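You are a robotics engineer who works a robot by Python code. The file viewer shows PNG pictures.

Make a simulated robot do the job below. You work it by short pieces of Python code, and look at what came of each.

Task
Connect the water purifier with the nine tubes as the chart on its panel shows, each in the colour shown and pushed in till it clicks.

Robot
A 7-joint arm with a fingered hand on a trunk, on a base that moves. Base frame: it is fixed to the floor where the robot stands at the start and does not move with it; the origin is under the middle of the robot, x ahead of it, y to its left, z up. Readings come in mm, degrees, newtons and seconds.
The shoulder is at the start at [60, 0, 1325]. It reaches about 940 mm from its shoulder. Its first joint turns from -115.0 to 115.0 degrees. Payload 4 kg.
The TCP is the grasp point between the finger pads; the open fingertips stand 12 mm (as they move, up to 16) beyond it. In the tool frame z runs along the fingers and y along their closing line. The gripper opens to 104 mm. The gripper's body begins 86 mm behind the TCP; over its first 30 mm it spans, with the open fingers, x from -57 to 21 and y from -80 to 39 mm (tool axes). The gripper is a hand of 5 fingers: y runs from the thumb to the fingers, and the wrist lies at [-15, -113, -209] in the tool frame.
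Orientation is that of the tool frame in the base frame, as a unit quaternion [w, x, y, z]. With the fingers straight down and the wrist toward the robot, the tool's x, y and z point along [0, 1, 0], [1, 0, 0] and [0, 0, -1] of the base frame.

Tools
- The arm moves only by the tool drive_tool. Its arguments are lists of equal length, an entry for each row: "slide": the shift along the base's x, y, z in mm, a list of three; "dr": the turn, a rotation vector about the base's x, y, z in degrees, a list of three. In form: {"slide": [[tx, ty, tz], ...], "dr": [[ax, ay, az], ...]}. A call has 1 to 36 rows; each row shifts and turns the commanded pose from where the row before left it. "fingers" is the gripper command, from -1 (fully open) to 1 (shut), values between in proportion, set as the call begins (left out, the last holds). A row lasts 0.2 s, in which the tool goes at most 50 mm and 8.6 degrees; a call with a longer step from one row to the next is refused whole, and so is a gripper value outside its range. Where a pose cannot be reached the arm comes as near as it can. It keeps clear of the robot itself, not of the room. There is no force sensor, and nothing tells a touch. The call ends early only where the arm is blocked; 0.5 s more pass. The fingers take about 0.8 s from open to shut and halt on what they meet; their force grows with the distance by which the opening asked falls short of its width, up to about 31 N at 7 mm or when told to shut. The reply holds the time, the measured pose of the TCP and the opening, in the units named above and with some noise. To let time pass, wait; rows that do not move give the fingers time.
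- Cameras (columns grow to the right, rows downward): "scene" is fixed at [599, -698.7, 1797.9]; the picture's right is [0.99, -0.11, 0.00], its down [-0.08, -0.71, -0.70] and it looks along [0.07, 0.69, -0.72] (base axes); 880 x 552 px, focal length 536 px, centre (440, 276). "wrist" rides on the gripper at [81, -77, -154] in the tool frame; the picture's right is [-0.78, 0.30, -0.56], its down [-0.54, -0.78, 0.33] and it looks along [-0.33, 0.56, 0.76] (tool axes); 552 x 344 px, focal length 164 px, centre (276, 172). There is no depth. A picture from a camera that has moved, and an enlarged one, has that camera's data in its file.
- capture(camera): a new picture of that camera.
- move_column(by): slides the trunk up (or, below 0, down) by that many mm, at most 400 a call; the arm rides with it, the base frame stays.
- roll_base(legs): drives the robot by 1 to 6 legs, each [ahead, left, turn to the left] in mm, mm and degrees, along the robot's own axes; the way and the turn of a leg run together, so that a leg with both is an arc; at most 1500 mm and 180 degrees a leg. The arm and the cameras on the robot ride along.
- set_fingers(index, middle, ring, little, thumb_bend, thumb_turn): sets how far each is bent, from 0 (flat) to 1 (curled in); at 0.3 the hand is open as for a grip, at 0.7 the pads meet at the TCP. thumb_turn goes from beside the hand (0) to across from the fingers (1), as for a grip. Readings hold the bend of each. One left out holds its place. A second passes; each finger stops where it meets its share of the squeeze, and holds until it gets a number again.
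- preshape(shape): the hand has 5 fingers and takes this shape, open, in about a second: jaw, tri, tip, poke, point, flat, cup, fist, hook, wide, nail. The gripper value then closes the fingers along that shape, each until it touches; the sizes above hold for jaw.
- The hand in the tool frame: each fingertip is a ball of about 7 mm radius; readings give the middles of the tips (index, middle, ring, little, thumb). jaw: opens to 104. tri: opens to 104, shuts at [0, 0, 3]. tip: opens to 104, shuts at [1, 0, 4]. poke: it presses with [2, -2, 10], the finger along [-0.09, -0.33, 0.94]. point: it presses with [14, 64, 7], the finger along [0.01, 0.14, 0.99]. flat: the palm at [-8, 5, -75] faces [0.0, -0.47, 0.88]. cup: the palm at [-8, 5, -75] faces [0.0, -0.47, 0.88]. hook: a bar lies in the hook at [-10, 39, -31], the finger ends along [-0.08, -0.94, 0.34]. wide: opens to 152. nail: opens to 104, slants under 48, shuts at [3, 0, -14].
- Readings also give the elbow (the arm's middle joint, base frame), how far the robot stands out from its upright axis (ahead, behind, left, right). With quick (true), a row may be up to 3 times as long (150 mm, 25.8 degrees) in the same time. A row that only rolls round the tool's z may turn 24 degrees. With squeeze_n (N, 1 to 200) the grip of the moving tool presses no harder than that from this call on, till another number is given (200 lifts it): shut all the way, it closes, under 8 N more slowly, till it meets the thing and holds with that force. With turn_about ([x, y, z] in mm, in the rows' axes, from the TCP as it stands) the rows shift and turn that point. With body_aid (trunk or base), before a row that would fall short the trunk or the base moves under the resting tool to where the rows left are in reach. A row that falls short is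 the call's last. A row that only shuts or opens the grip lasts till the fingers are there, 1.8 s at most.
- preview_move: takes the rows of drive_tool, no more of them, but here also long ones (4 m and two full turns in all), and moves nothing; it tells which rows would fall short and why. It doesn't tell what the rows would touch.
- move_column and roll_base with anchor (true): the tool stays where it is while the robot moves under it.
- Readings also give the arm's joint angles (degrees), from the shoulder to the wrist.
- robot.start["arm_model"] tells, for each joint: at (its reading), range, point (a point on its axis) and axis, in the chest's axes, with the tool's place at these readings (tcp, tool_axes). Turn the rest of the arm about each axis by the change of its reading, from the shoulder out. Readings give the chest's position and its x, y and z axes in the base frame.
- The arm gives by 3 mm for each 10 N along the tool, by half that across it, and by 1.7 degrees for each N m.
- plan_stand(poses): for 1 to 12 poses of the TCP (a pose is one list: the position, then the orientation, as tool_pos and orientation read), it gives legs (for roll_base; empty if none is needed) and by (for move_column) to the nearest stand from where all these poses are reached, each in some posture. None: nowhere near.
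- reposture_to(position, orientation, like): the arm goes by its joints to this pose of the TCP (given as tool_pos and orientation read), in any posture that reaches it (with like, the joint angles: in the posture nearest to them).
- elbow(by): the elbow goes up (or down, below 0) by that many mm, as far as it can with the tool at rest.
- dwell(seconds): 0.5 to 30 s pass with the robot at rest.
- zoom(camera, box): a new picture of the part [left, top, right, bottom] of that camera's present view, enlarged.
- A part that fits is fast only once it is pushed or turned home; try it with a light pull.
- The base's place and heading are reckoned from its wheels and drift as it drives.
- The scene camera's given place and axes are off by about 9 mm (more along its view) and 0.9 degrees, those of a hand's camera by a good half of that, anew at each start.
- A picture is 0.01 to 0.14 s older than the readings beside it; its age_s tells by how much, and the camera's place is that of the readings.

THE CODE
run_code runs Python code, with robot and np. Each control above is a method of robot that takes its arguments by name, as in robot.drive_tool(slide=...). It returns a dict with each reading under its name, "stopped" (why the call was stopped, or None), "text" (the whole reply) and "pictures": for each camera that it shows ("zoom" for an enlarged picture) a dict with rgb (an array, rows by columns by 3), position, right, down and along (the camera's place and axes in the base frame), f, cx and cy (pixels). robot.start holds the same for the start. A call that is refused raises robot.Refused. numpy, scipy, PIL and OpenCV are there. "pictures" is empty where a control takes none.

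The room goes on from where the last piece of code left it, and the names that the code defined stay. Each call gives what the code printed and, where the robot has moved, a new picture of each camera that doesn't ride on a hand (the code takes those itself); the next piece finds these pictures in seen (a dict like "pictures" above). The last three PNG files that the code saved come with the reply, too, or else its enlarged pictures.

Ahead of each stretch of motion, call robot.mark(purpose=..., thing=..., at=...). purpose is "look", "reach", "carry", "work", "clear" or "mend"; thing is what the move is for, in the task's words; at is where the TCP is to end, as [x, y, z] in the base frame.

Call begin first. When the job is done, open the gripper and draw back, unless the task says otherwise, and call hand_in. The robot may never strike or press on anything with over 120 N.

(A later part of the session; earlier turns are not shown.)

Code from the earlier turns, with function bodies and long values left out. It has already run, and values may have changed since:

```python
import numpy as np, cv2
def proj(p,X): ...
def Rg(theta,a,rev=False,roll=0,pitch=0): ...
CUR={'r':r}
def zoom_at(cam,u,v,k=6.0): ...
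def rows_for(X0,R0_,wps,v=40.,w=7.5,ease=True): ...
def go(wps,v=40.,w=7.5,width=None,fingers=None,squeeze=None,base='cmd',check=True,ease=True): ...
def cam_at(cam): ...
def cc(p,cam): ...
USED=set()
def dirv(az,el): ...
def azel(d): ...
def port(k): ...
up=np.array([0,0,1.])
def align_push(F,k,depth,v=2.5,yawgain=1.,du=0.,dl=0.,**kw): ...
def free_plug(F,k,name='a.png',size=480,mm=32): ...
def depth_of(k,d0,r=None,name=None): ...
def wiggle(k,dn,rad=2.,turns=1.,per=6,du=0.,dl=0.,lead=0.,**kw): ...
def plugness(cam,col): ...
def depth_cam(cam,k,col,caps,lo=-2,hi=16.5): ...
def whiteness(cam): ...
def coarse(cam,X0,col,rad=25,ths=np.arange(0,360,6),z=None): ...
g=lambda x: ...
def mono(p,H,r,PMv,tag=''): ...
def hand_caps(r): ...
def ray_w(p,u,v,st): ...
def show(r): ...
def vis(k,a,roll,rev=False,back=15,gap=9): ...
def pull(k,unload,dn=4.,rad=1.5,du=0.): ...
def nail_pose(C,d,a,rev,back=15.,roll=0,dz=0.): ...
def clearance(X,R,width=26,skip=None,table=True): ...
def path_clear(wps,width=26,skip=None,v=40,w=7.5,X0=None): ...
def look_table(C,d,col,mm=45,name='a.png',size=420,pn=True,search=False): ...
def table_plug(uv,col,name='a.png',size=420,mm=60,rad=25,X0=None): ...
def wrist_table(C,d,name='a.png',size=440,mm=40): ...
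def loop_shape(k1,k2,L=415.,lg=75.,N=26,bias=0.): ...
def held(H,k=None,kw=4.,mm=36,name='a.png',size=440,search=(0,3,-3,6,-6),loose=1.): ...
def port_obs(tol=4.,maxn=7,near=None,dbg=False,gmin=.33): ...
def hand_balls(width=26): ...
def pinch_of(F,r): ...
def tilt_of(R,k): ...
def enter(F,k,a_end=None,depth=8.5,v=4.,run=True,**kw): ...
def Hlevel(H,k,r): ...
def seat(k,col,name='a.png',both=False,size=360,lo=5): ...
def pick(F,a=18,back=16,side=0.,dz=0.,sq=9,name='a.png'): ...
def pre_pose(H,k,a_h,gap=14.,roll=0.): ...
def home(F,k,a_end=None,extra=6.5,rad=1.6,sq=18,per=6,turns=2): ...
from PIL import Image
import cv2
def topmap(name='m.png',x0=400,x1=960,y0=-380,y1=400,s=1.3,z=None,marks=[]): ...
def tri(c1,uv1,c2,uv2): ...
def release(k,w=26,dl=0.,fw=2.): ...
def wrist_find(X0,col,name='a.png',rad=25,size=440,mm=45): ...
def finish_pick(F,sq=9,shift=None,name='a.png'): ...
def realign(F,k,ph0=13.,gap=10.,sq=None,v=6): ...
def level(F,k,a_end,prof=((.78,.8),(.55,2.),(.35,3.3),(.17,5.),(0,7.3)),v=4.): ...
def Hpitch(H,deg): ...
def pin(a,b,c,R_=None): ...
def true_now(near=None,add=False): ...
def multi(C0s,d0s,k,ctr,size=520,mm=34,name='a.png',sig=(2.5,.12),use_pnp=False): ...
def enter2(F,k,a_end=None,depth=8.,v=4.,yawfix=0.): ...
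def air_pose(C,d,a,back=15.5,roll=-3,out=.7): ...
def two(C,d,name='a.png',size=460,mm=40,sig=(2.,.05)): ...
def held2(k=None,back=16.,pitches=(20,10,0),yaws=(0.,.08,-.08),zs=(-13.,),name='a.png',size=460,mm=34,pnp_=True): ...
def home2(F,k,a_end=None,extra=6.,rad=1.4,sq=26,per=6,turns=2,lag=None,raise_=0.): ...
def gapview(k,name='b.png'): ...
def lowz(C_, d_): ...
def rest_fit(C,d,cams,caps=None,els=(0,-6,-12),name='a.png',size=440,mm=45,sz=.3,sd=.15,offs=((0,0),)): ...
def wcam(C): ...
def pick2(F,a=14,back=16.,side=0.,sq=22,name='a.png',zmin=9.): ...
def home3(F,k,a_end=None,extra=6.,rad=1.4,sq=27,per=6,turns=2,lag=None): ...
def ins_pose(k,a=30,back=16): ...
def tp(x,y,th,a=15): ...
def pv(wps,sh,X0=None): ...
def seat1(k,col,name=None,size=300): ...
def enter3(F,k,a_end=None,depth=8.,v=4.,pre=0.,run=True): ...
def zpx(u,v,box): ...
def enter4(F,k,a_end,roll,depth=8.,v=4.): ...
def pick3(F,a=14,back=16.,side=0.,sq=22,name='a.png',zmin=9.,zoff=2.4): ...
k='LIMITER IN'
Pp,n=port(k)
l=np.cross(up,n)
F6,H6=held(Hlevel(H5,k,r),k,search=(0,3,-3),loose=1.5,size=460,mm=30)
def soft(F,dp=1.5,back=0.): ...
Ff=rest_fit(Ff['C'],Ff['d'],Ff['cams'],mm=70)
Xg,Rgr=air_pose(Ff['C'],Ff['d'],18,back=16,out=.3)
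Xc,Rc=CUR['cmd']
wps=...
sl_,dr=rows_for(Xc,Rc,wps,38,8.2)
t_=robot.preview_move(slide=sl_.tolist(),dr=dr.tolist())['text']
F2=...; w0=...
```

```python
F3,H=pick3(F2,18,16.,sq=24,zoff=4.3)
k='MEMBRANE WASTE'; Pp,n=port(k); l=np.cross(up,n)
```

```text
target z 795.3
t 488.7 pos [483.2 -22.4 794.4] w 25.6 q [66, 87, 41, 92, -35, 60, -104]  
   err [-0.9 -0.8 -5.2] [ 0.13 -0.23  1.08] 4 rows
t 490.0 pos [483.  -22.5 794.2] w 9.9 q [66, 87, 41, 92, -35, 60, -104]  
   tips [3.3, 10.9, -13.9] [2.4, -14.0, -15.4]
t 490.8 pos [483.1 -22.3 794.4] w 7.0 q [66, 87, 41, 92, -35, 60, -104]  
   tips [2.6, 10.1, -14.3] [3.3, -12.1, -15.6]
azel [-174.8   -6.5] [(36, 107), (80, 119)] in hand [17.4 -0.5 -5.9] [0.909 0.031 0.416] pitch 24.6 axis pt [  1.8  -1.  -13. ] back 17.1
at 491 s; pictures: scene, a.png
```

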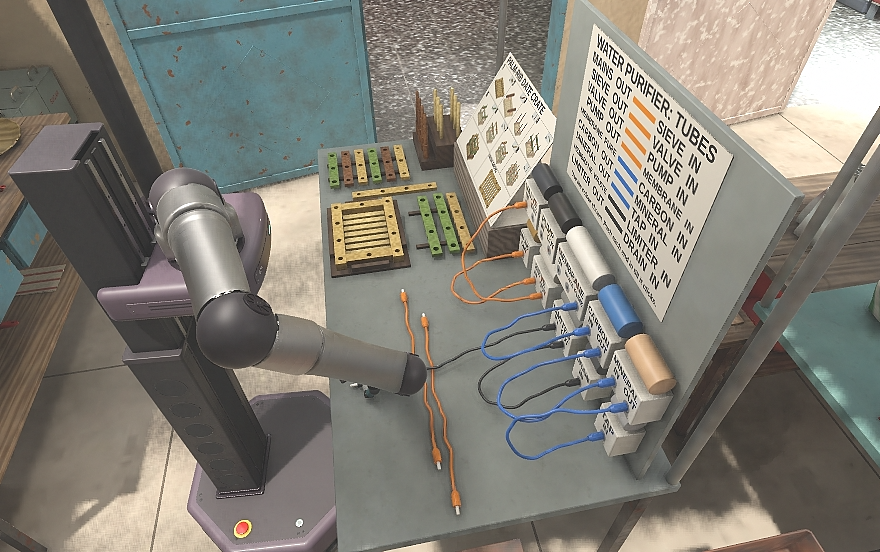

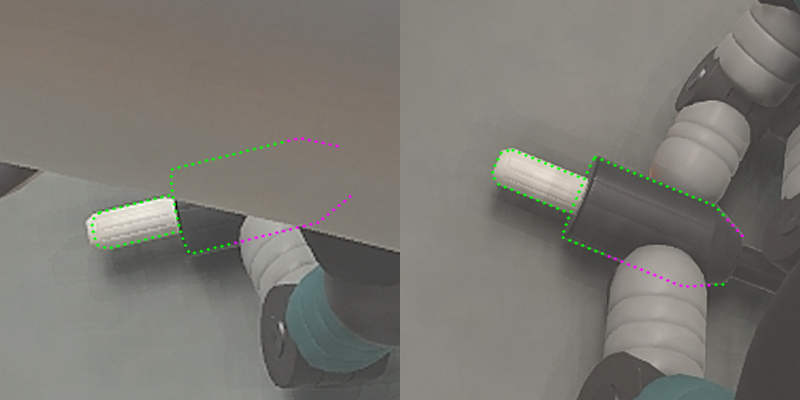

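```python
H=Hpitch(H,17); H=(H[0],H[1]*[1,0,1]/np.linalg.norm(H[1]*[1,0,1])); Xp,Rp=pre_pose(H,k,27,gap=16)
robot.mark(purpose='carry',thing='black tube to MEMBRANE WASTE',at=Xp.round().tolist())
Xc,Rc=CUR['cmd']
wps=[(Xc+[1,0,18],Rc),(np.array([530,45,895.]),Rg(150,25,False,-2)),(np.array([635,105,975.]),Rg(88,32,False,0)),(np.array([770,58,1012.]),Rg(24,32,False,0)),(Xp-14*n+3*up+4*l,Rp),(Xp+3*up,Rp)]
print(Xp,path_clear(wps,10,v=32,w=8))
go(wps,v=32,w=8)
F5,H5=held2(k,back=17,pitches=(21,12,3),yaws=(0,-.08),size=500)
```

```text
[866.78694149   8.35840976 997.12750559] [(16.9, 'plug MEMBRANE PURE', 'index', 25), (19.2, 'table', 'ring', 0), (38.8, 'MEMBRANE', 'thumb', 25), (61.4, 'MEMBRANE can', 'index', 25)]
t 496.5 pos [865.7   6.6 995.2] w 6.5 q [32, 70, 56, 83, 69, -71, -28]  
   err [-1.1 -1.8 -4.9] [0.02 0.01 0.96] 26 rows
pnp 2 [-0.51 -0.25 -1.19 -0.    0.   -0.01] res px 0.2
azel [ 4.3 14. ] [(55, 75), (74, 110)] in hand [19.  -1.1 -9.3] [0.974 0.017 0.225] pitch 13.0 axis pt [  2.2  -1.4 -13.2] back 17.3
  rel. to port: tip [-16.69   1.34  -0.28] shoulder [-31.24   1.35  -3.92]
at 503 s; pictures: scene, a.png
```

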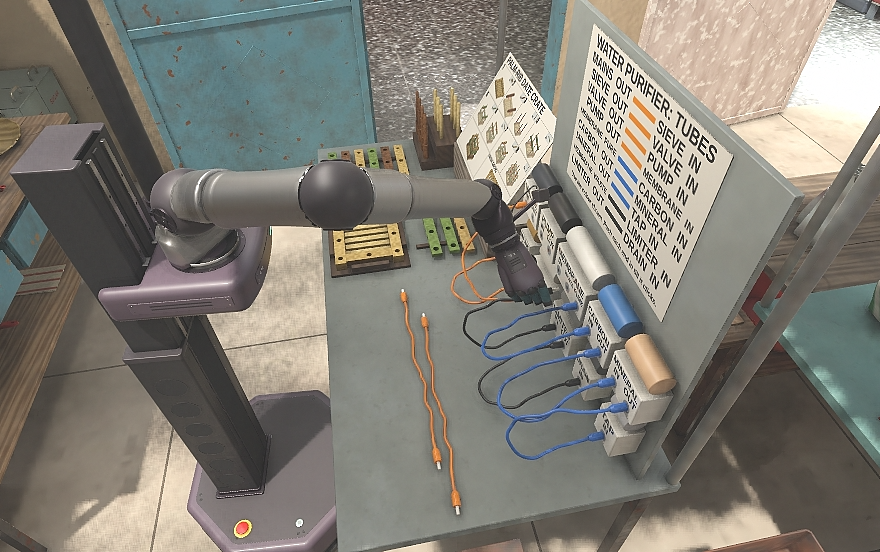

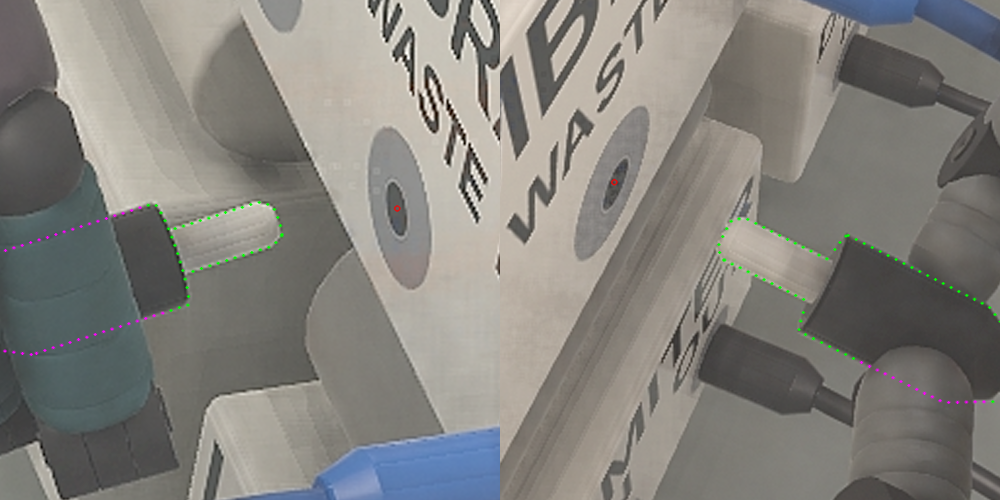

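```python
robot.mark(purpose='work',thing='push black tube into MEMBRANE WASTE',at=(Xp+31*n).round().tolist())
r=realign(F5,k,12.5,6.5)
F5,H5=held(H5,k,size=500,mm=30,search=(0,2,-2),loose=1.5)
```

```text
tilt 25.496925842227373 [(7.1, 'plug MEMBRANE PURE', 'index'), (28.9, 'MEMBRANE', 'index'), (51.5, 'MEMBRANE can', 'index')]
t 505.3 pos [876.2   8.  996.1] w 6.4 q [30, 71, 56, 79, 71, -71, -31]  
   err [-0.3  0.3 -5. ] [0.09 0.16 0.94] 4 rows
pnp 3 [-0.96  1.03 -0.42 -0.04 -0.02 -0.02] res px 1.5
plug azel [ 4.6 10.6] q [(45, 66), (66, 110)] sd [0.12 0.09 0.17 0.65 0.97] | in hand [19.  -1.1 -8.8] [0.967 0.013 0.254]
  rel. to port (in, left, up): tip [-5.95  0.48 -0.62] shoulder [-20.69   0.43  -3.39]
at 511 s; pictures: scene, a.png
```

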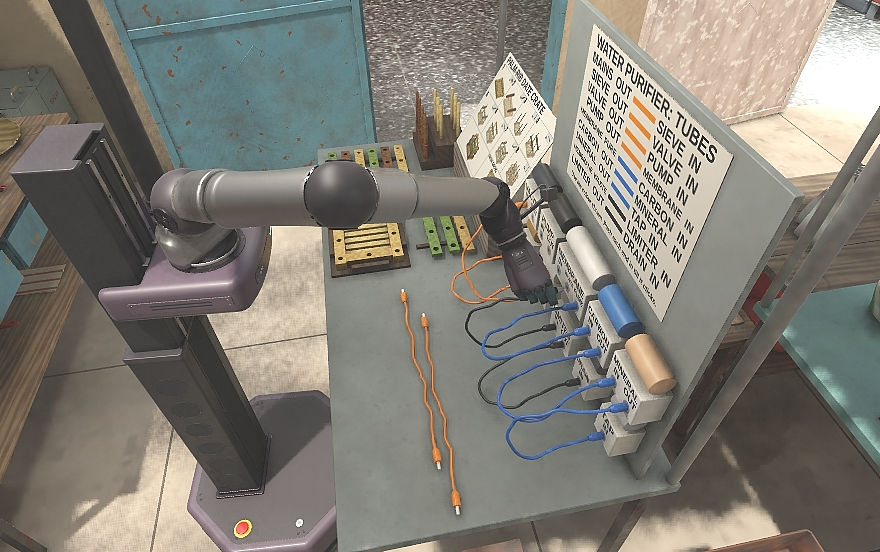

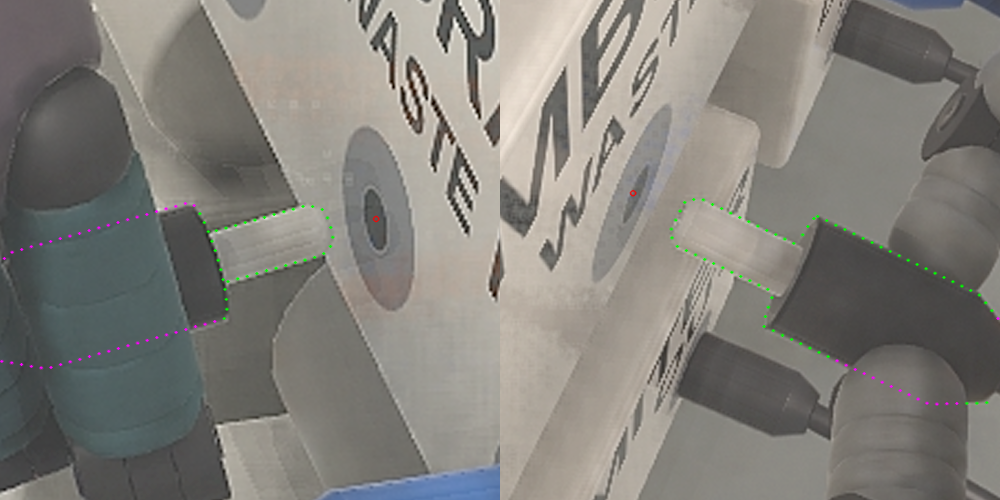

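```python
r=enter3(F5,k,a_end=28)
F6,H6=held(Hlevel(H5,k,r),k,search=(0,3,-3),loose=1.5,size=460,mm=30)
```

```text
least clear (1.7, 'plug MEMBRANE PURE', 'index') end (2.0, 'plug MEMBRANE PURE', 'index') home [(1.6, 'plug MEMBRANE PURE', 'index'), (6.2, 'MEMBRANE', 'index')]
t 512.6 pos [ 887.7    6.5 1001.3] w 6.1 q [30, 71, 56, 78, 70, -70, -30]  
   err [-2.8 -1.9 -6.6] [-0.1   0.47  0.69] 6 rows
pnp 2 [-0.55  0.38  0.61 -0.   -0.   -0.01] res px 0.1
plug azel [5.2 5.2] q [(35, 66), (63, 118)] sd [0.13 0.1  0.18 0.59 1.11] | in hand [17.3 -1.3 -5.9] [ 0.924 -0.002  0.382]
  rel. to port (in, left, up): tip [ 4.72 -0.04  0.39] shoulder [-10.21  -0.27  -0.97]
at 513 s; pictures: scene, a.png
```

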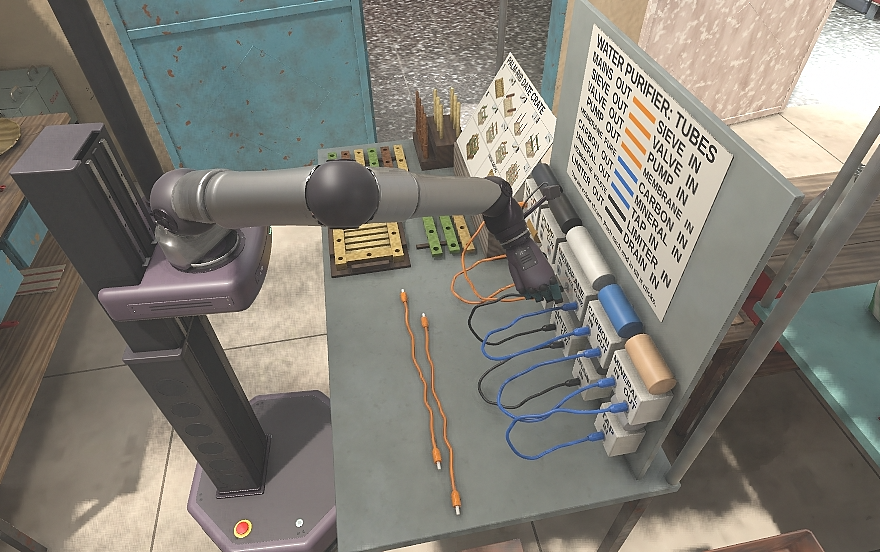

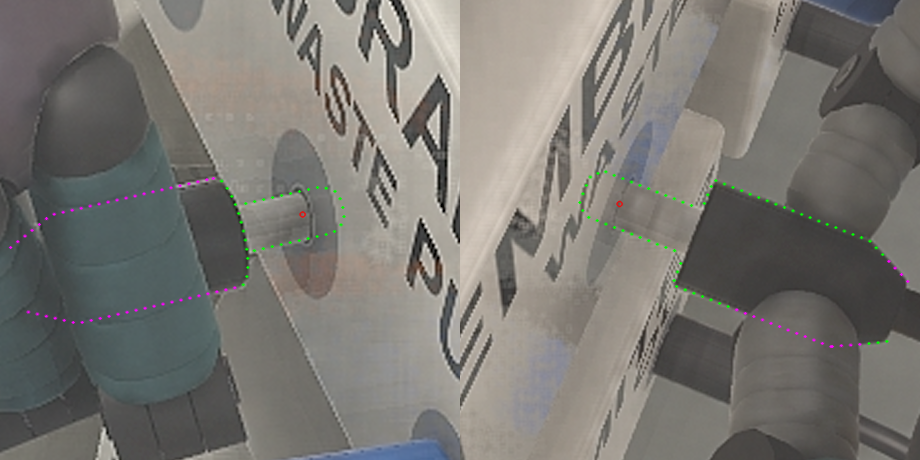

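```python
r=home3(soft(F6,1.8,0),k,a_end=30,lag=2.2,sq=27,extra=5.5); res=seat(k,'K',name=None); gapview(k)
```

```text
clear at home [(1.7, 'plug MEMBRANE PURE', 'index'), (5.7, 'MEMBRANE', 'index'), (31.7, 'MEMBRANE can', 'index')]
t 516.2 w 6.9 lag n,l,u [-3.2 -3.3 -5. ] None
MEMBRANE WASTE depth scene nan (0.00) wrist 15.77 (0.33)
at 516 s; pictures: scene, b.png
```

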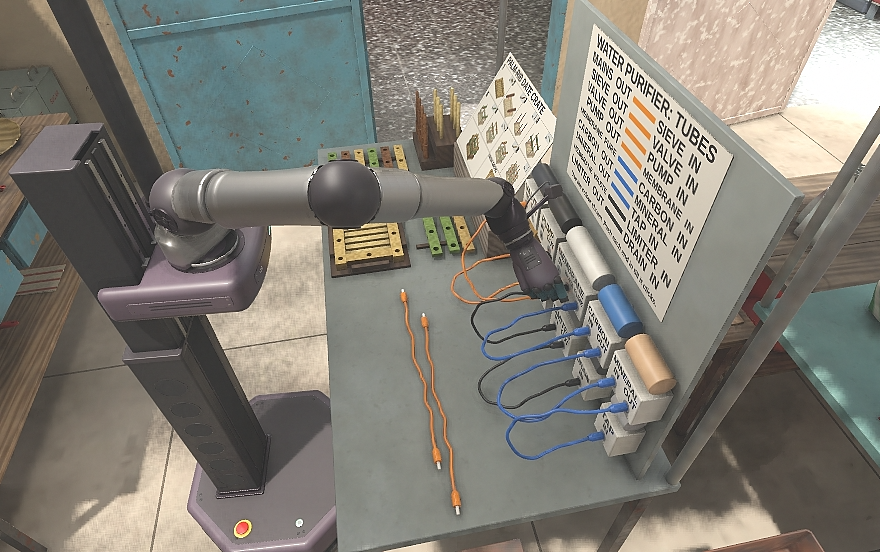

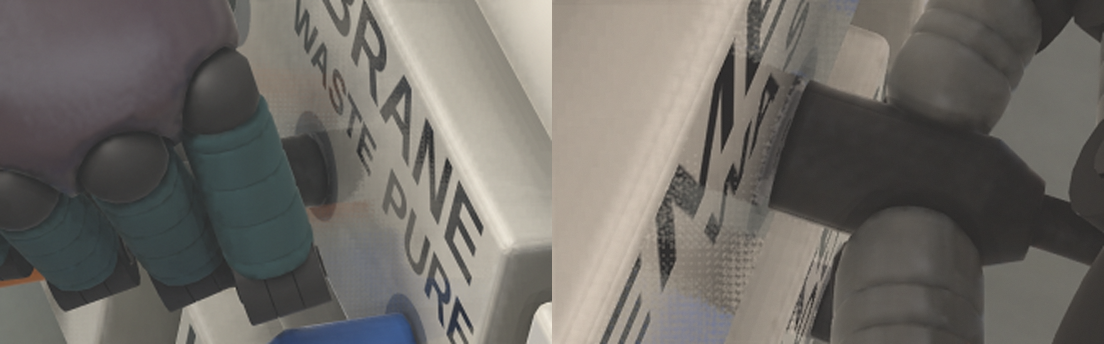

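```python
r=pull(k,4.5,5.5,rad=.9,du=0.); res=seat(k,'K',name=None); gapview(k); topmap()
```

```text
t 517.9 w 6.3 lag n,l,u [ 2.  -0.3 -5.7] None
MEMBRANE WASTE depth scene 14.06 (0.22) wrist 15.88 (0.39)
at 518 s; pictures: scene, b.png, m.png
```

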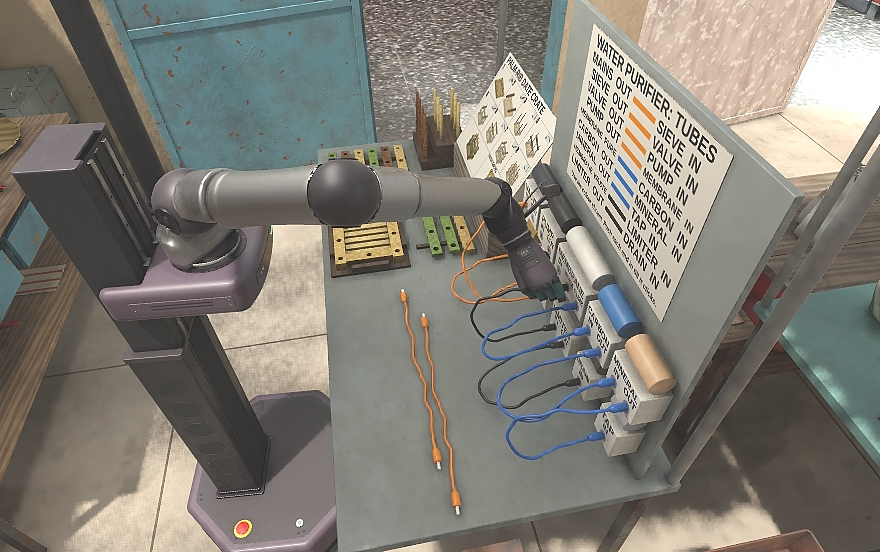

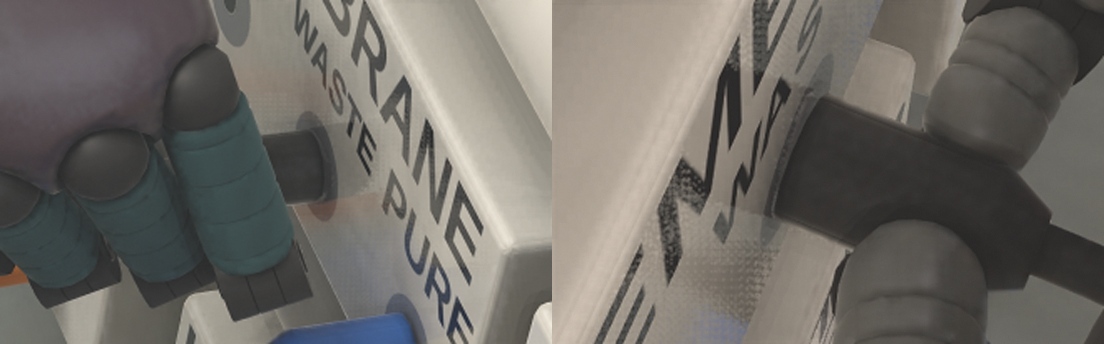

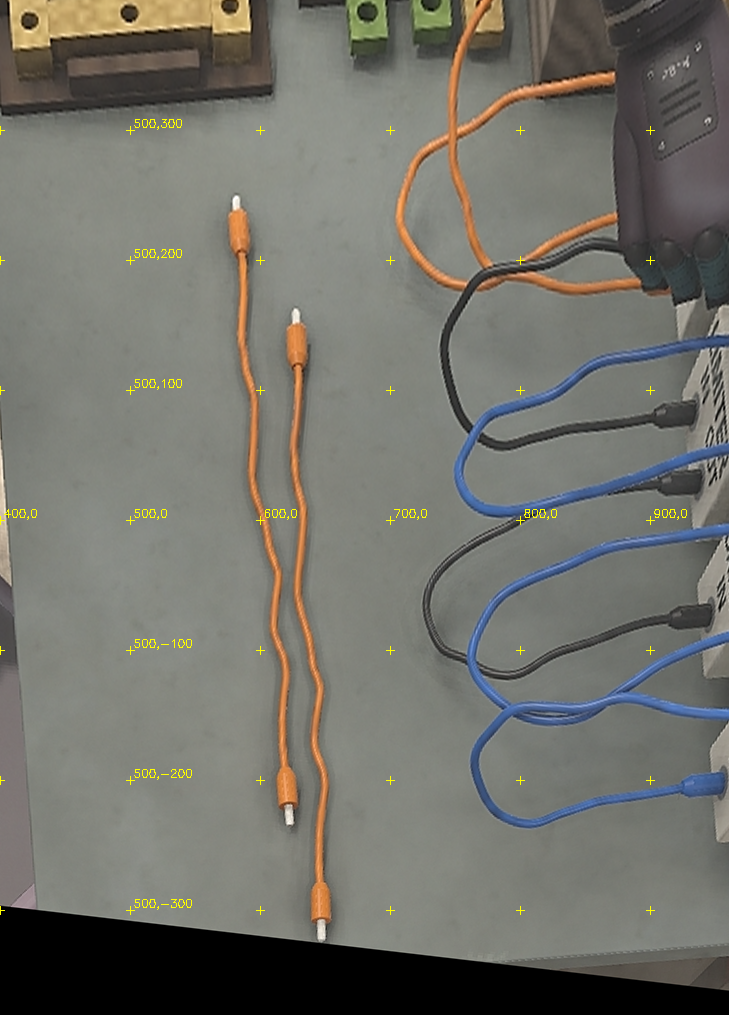

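```python
USED.add(k)
Ff=table_plug((404,296),'O',name=None)
Xg,Rgr=air_pose(Ff['C'],Ff['d'],18,back=16,out=.3); print(Xg)
Xc,Rc=CUR['cmd']; w0=(Xc-14*n+28*up+3*l,Rc)
wps=[w0,(np.array([775,75,1045.]),Rg(30,26,False,0)),(np.array([630,185,940.]),Rg(76,20,False,-2)),(Xg+[4,-2,62],Rgr),(Xg+[0,0,33],Rgr)]
print(path_clear(wps,22,skip=k))
sl_,dr=rows_for(Xc,Rc,wps,38,8.2); print(len(sl_)); t_=robot.preview_move(slide=sl_.tolist(),dr=dr.tolist())['text']; print(t_)
if t_.startswith('every'):
    w0=release(k,21,dl=1.5,fw=2.5); wps[0]=(w0[0]+3*l,w0[1])
    robot.mark(purpose='reach',thing='orange tube (first end, for MEMBRANE IN)',at=Xg.round().tolist())
    go(wps,v=38,w=8.2,width=26)
    F2=wrist_table(Ff['C'],Ff['d'],mm=50); x=seat1(k,'K',name='b.png',size=400)
```

```text
plug [583.4 228.7 808. ] [95.2  0. ] [(87, 121)] 2.8
[585.97290983 214.84214687 793.74024239]
[(11.0, 'plug MEMBRANE PURE', 'index', 0), (16.9, 'MEMBRANE', 'index', 0), (36.1, 'MEMBRANE can', 'thumb', 0), (37.8, 'table', 'ring', 15)]
15
every row is in reach
fingertips at the last pose, as now bent (base frame): [[593.0, 213.0, 836.0], [583.0, 187.0, 875.0], [582.0, 169.0, 876.0], [583.0, 156.0, 878.0], [570.0, 212.0, 836.0]]
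t 518.8 pos [ 894.     8.3 1002.6] w 23.0 q [29, 71, 55, 78, 68, -69, -27]  
   err [-2.4 -2.5 -6.2] [0.06 0.07 0.63] 1 rows
t 522.4 pos [586.4 213.6 821.9] w 26.2 q [42, 87, 39, 124, -3, -46, -44]  
   err [ 0.4 -1.2 -4.8] [-0.04 -0.21  0.51] 15 rows
plug (hand camera) [584.5 229.6 808. ] [94.5 -0.1] [(83, 117)]
MEMBRANE WASTE depth 14.51 (0.31)
at 522 s; pictures: scene, a.png, b.png
```

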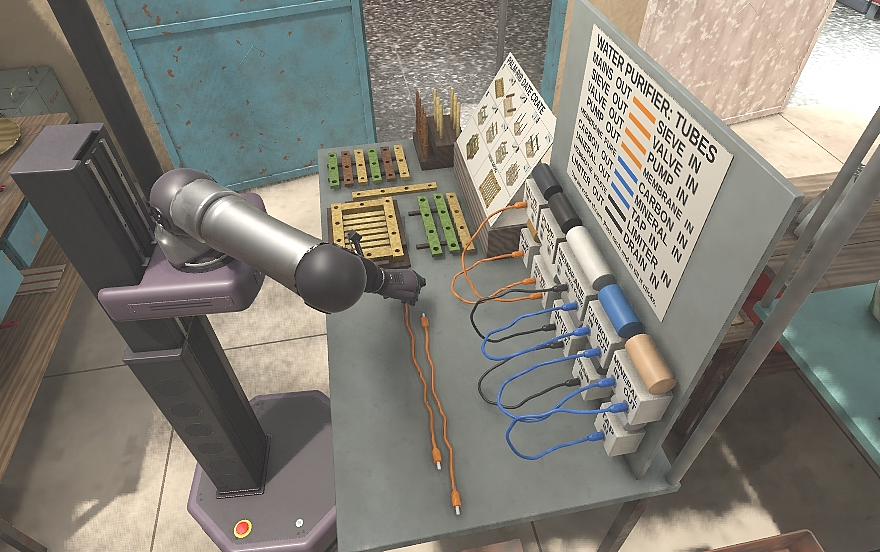

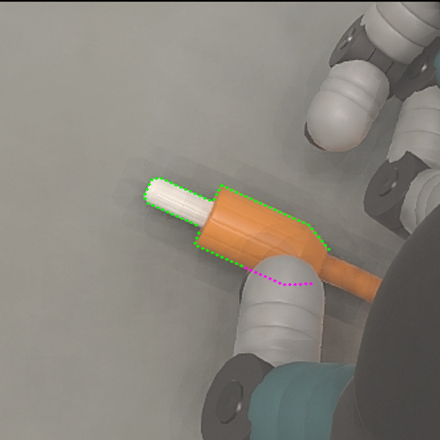

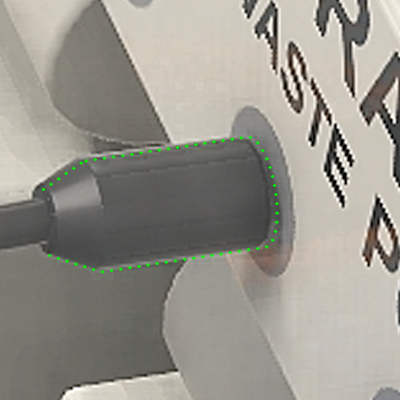

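```python
def plugsheet(ks,name,size=330,mm=20,gam=.7,cols=4):
    ims=[]; sc_=cam_at('scene')
    for k_ in ks:
        Pp_,n_=port(k_); c=cc(zoom_at('scene',*proj(sc_,Pp_-8*n_)),'scene'); ctr=Pp_-12*n_; u,v=proj(c,ctr); s=mm*c['f']/np.linalg.norm(ctr-c['position']); M=np.array([[size/2/s,0,size/2-u*size/2/s],[0,size/2/s,size/2-v*size/2/s]])
        im=cv2.warpAffine(np.ascontiguousarray(c['rgb']),M,(size,size),flags=cv2.INTER_CUBIC); im=(255*(im/255.)**gam).astype('u1'); cv2.putText(im,k_,(4,16),0,.5,(255,0,0),1)
        l_=np.cross(up,n_)
        for dep in (0,-22,-28.5):
            for a in np.linspace(0,2*np.pi,12,endpoint=False):
                X_=Pp_+(dep-.4)*n_+(7.27 if dep>-25 else 4.2)*(np.cos(a)*l_+np.sin(a)*up)
                if (np.cos(a)*l_+np.sin(a)*up)@(c['position']-X_)>0: p=M@np.r_[proj(c,X_),1]; cv2.circle(im,(int(round(p[0])),int(round(p[1]))),1,(0,255,0),-1)
        ims.append(im)
    while len(ims)%cols: ims.append(ims[0]*0)
    Image.fromarray(np.vstack([np.hstack(ims[i:i+cols]) for i in range(0,len(ims),cols)])).save(name)
plugsheet(['MEMBRANE WASTE','LIMITER IN','LIMITER OUT','DRAIN IN'],'b.png',size=440,cols=2)
```

```text
at 522 s; pictures: b.png
```

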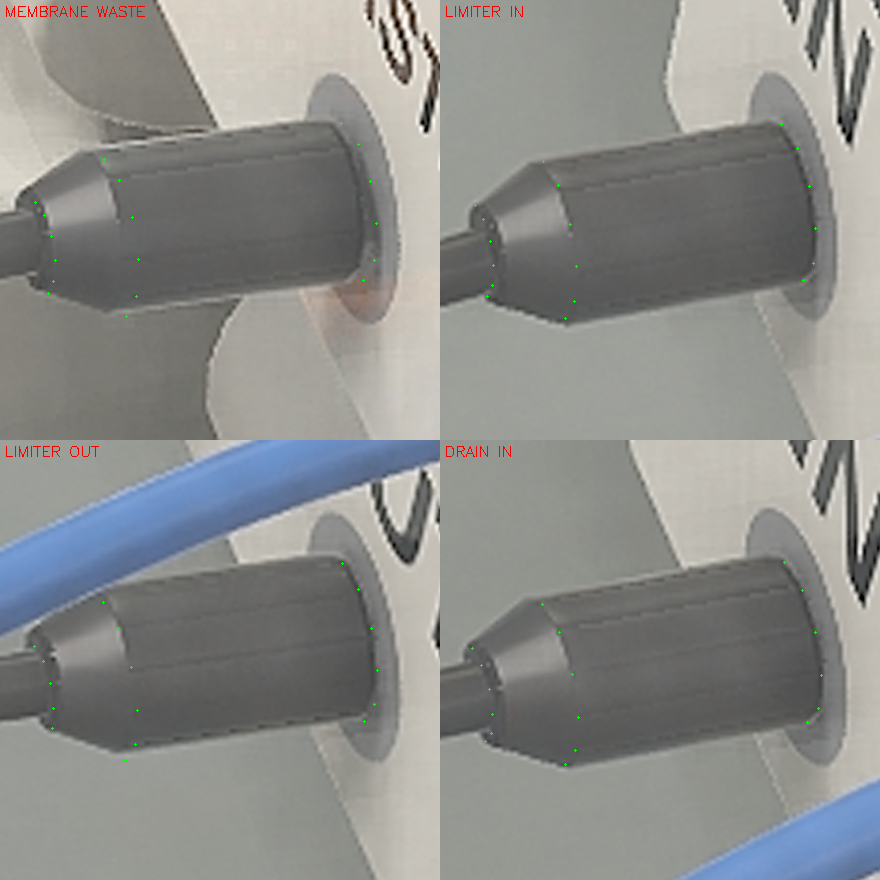

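```python
plugsheet(['VALVE IN','MAINS OUT','SIEVE IN','SIEVE OUT'],'a.png',size=440,cols=2,gam=1)
plugsheet(['MEMBRANE PURE','CARBON IN','CARBON OUT','MINERAL IN','MINERAL OUT','TAP IN'],'b.png',size=440,cols=3,gam=.9)
```

```text
at 522 s; pictures: a.png, b.png
```

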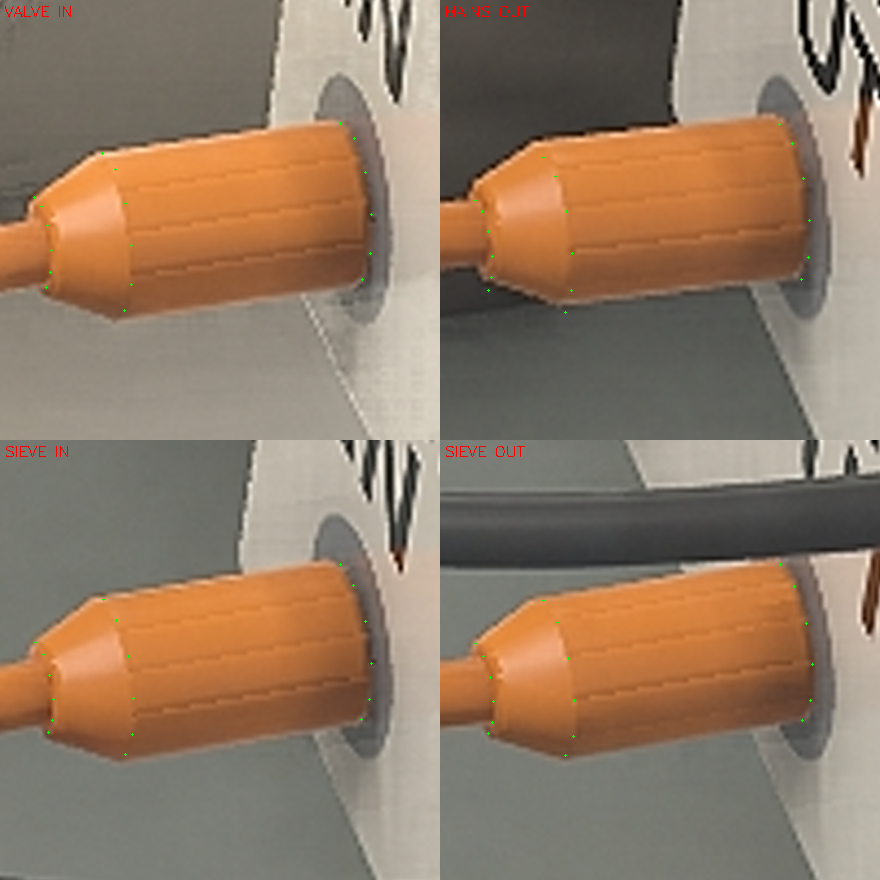

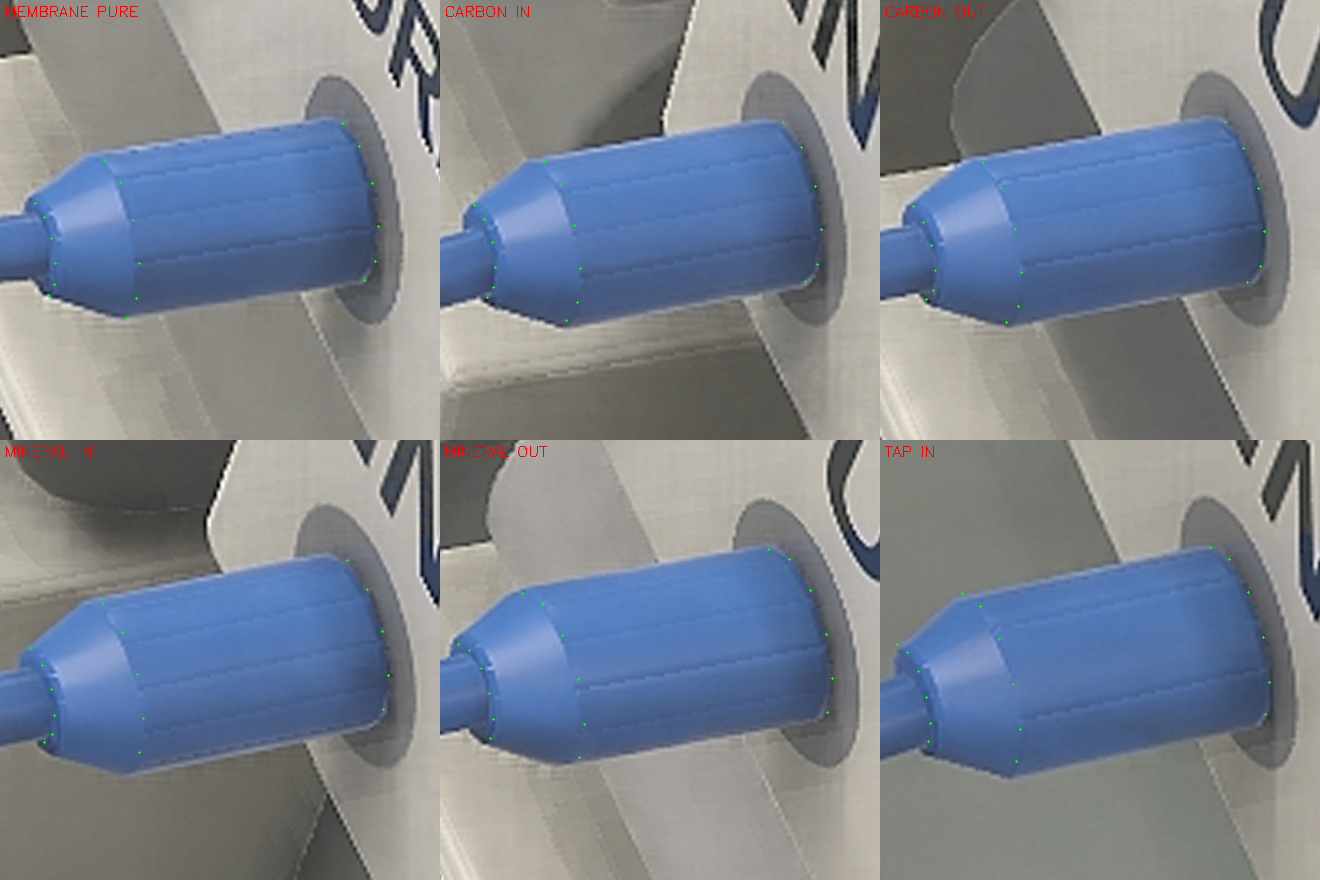

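```python
robot.mark(purpose='reach',thing='orange tube (first end, for PUMP IN)',at=Xg.round().tolist())
F3,H=pick3(F2,18,16.,sq=23,zoff=4.3)
k='PUMP IN'; Pp,n=port(k); l=np.cross(up,n)
```

```text
target z 795.3
t 524.3 pos [587.  213.4 794.4] w 26.5 q [41, 91, 37, 120, -5, -47, -43]  
   err [-1.2 -1.6 -5.2] [0.1  0.35 0.93] 4 rows
t 526.2 pos [587.1 213.6 794.4] w 9.1 q [41, 92, 37, 120, -5, -47, -43]  
   tips [3.9, 11.5, -12.6] [2.4, -13.7, -15.2]
t 526.9 pos [587.1 213.5 794.4] w 8.2 q [41, 92, 37, 120, -5, -47, -43]  
   tips [4.4, 9.6, -13.2] [2.4, -13.7, -15.2]
azel [97.2  0.7] [(0, 0), (86, 108)] in hand [16.9 -1.7 -9.1] [ 0.953 -0.04   0.299] pitch 17.4 axis pt [  2.2  -1.1 -13.7] back 15.4
at 527 s; pictures: scene, a.png
```

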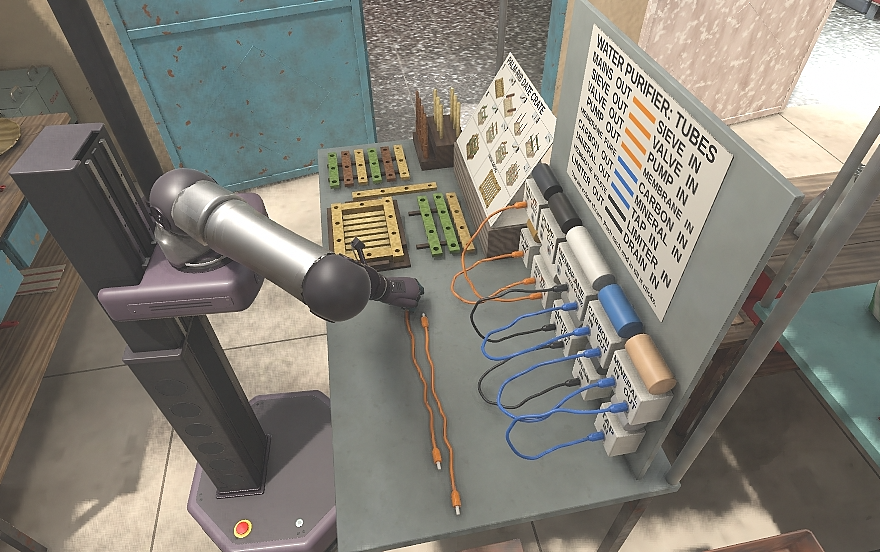

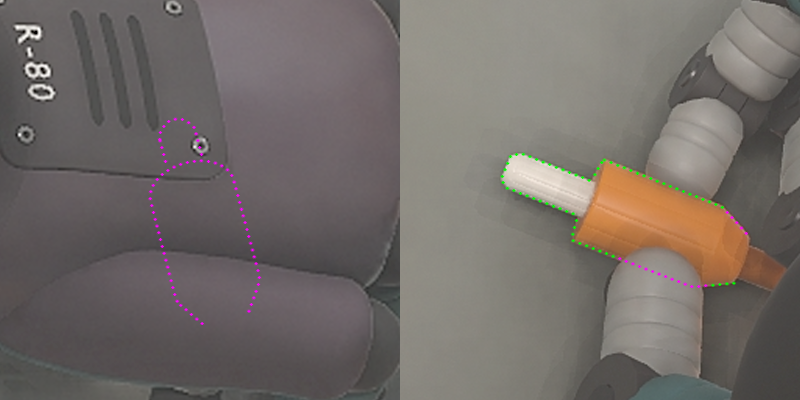

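```python
Xp,Rp=pre_pose(Hpitch(H,14),k,25.5,gap=15)
robot.mark(purpose='carry',thing='orange tube to PUMP IN',at=Xp.round().tolist())
Xc,Rc=CUR['cmd']
wps=[(Xc+[0,0,18],Rc),(np.array([615,232,1000.]),Rg(80,28,False,-1)),(np.array([668,272,1175.]),Rg(45,37,False,0)),(np.array([698,288,1215.]),Rg(15,39,False,0))]
print(Xp,path_clear(wps,14))
go(wps,v=32)
topmap()
```

```text
[856.8947626  169.61783492 995.71959991] [(21.0, 'table', 'ring', 0), (88.6, 'crate', 'thumb', 1), (201.7, 'board', 'index', 1), (211.6, 'plug VALVE IN', 'index', 6)]
t 531.7 pos [ 697.6  285.9 1208.6] w 7.2 q [13, 40, 74, 106, 90, -90, -8]  
   err [-0.4 -2.1 -6.4] [-0.44  0.02  0.7 ] 18 rows
at 533 s; pictures: scene, m.png
```

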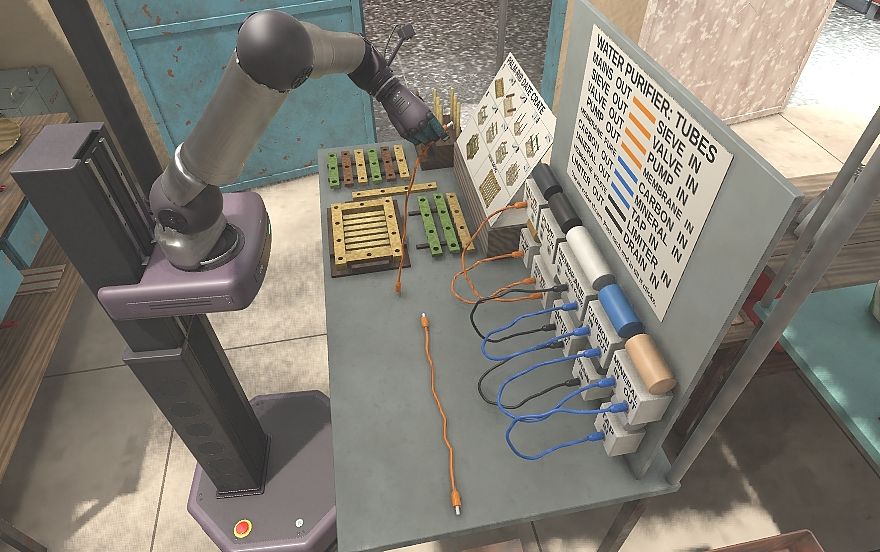

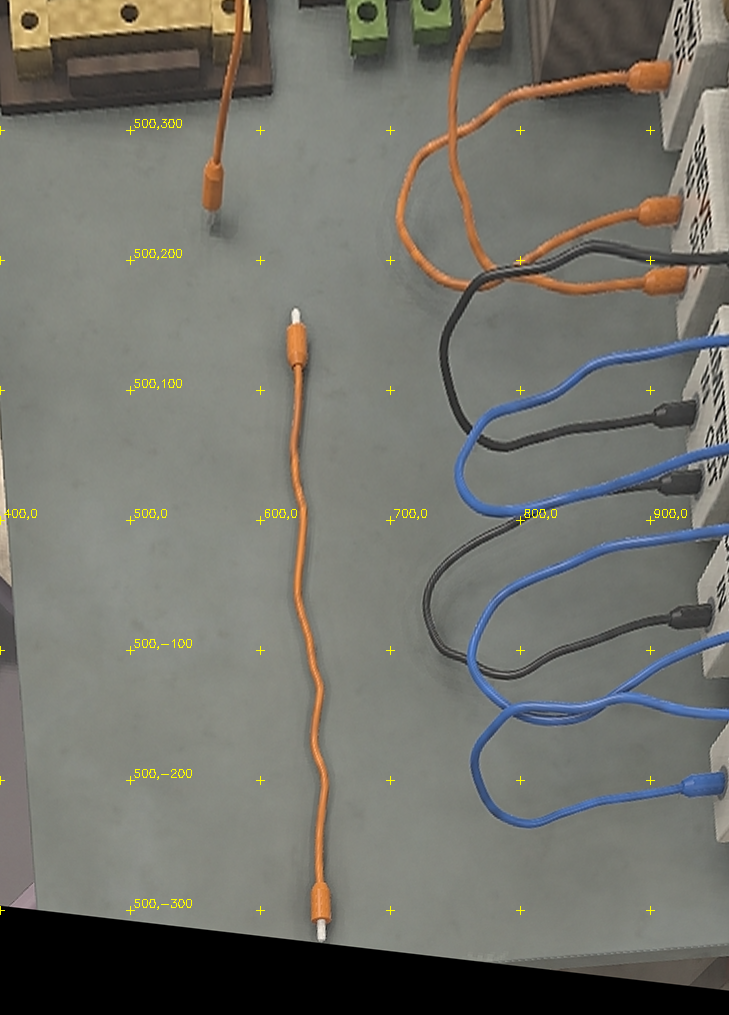

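```python
wps=[(np.array([745,215,1190.]),Rg(6,37,False,0)),(np.array([812,178,1105.]),Rg(4.5,31,False,0)),(Xp-12*n+10*up,Rp),(Xp+4*up,Rp)]
print(Xp,path_clear(wps,10))
go(wps,v=30)
F5,H5=held2(k,back=15.6,pitches=(17,8),yaws=(0,-.08),size=500)
```

```text
[856.8947626  169.61783492 995.71959991] [(34.8, 'VALVE', 'thumb', 9), (35.3, 'PUMP', 'thumb', 9), (57.1, 'VALVE can', 'thumb', 9), (79.2, 'PUMP can', 'index', 6)]
t 536.2 pos [856.  168.5 994.8] w 6.7 q [10, 71, 52, 76, 80, -81, -19]  
   err [-0.9 -1.1 -4.9] [-0.28  0.04  0.76] 13 rows
pnp 4 [-2.05  0.93 -1.41 -0.    0.02 -0.  ] res px 0.7
azel [ 4.  16.9] [(52, 77), (68, 107)] in hand [ 18.1  -1.5 -10.3] [ 0.989 -0.017  0.15 ] pitch 8.6 axis pt [  2.2  -1.3 -12.7] back 16.0
  rel. to port: tip [-15.87   1.14   0.41] shoulder [-30.23   1.23  -3.94]
at 543 s; pictures: scene, a.png
```

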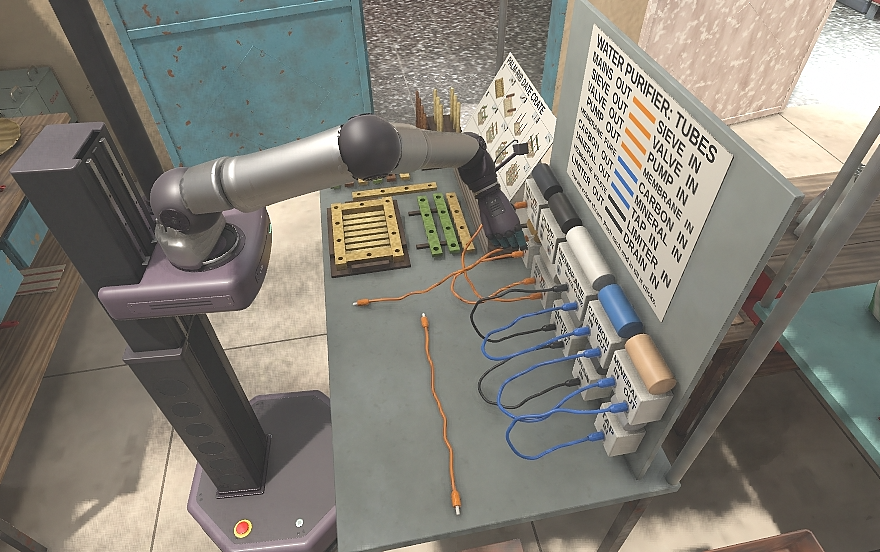

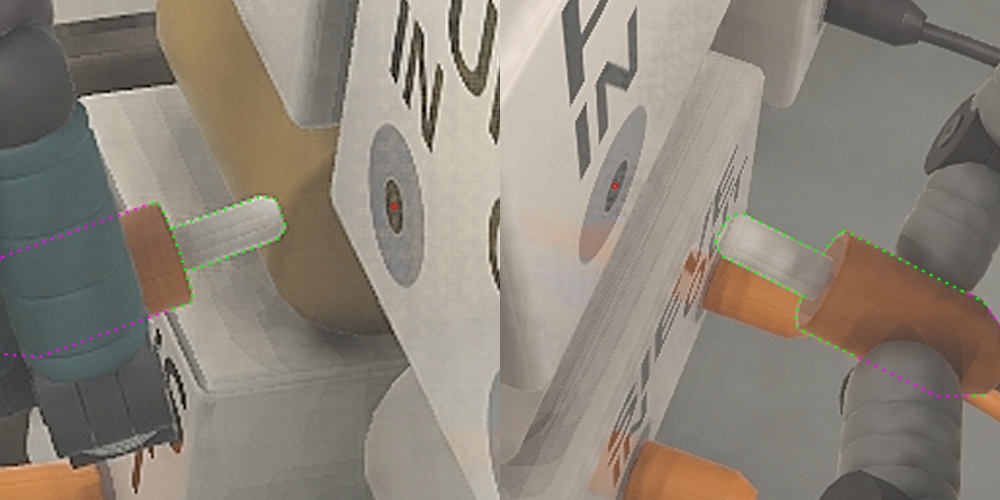

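```python
robot.mark(purpose='work',thing='push orange tube into PUMP IN',at=(Xp+31*n).round().tolist())
r=realign(F5,k,12.,6.5)
F5,H5=held(H5,k,size=500,mm=30,search=(0,2,-2),loose=1.5)
```

```text
tilt 20.60915605491418 [(27.4, 'VALVE', 'thumb'), (28.5, 'PUMP', 'thumb'), (45.7, 'PUMP can', 'index')]
t 544.8 pos [863.8 167.2 996.3] w 6.7 q [9, 72, 53, 71, 83, -82, -27]  
   err [-0.8 -1.7 -5.3] [-0.08 -0.03  0.86] 2 rows
pnp 1 [-1.25 -0.32 -0.09 -0.    0.01 -0.  ] res px 0.0
plug azel [ 3.9 13.2] q [(32, 45), (64, 103)] sd [0.13 0.13 0.23 0.72 1.32] | in hand [17.6 -1.  -9.6] [ 0.991 -0.009  0.13 ]
  rel. to port (in, left, up): tip [-7.34 -1.22  0.42] shoulder [-21.94  -1.1   -3.02]
at 545 s; pictures: scene, a.png
```

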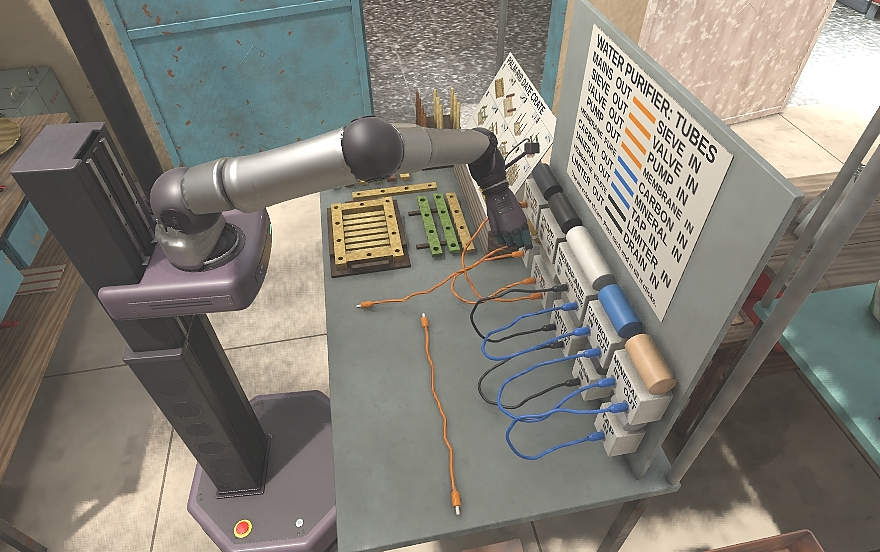

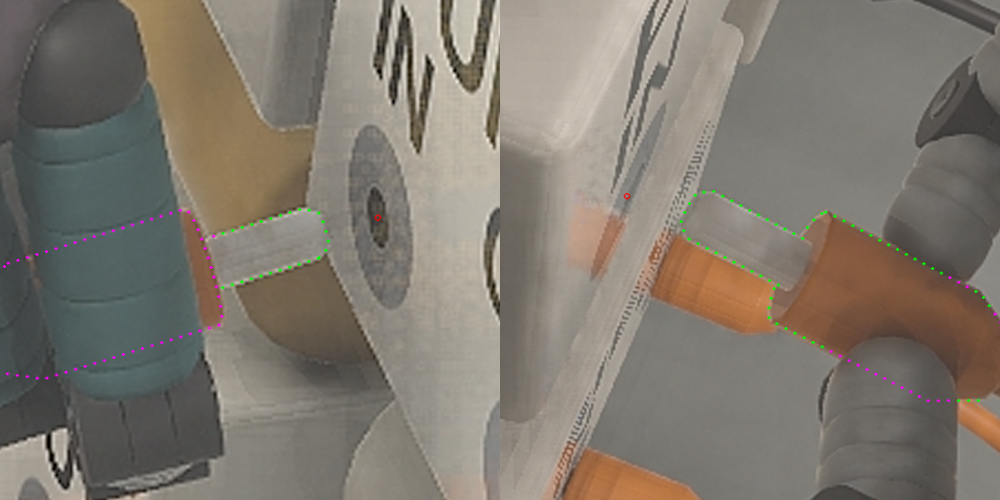

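```python
sr=F5['C']-F5['cams'][0]['position']; sr/=np.linalg.norm(sr); F5['C']=F5['C']+.5*sr
r=enter3(F5,k,a_end=27)
F6,H6=held(Hlevel(H5,k,r),k,search=(0,3,-3),loose=1.5,size=460,mm=30)
```

```text
least clear (14.5, 'VALVE', 'thumb') end (14.5, 'VALVE', 'thumb') home [(5.2, 'VALVE', 'thumb'), (5.9, 'PUMP', 'index')]
t 547.0 pos [ 877.7  169.2 1002. ] w 5.9 q [9, 71, 52, 71, 80, -80, -22]  
   err [-2.4 -1.5 -6.9] [-0.37  0.5   0.85] 7 rows
pnp 2 [-1.    1.68  2.1  -0.04  0.09  0.2 ] res px 8.8
plug azel [3.6 5.2] q [(32, 65), (37, 87)] sd [0.2  0.11 0.22 0.62 1.52] | in hand [15.  -0.4 -4.5] [ 0.932 -0.008  0.361]
  rel. to port (in, left, up): tip [ 5.34 -1.2   1.01] shoulder [-9.6  -1.   -0.34]
at 547 s; pictures: scene, a.png
```

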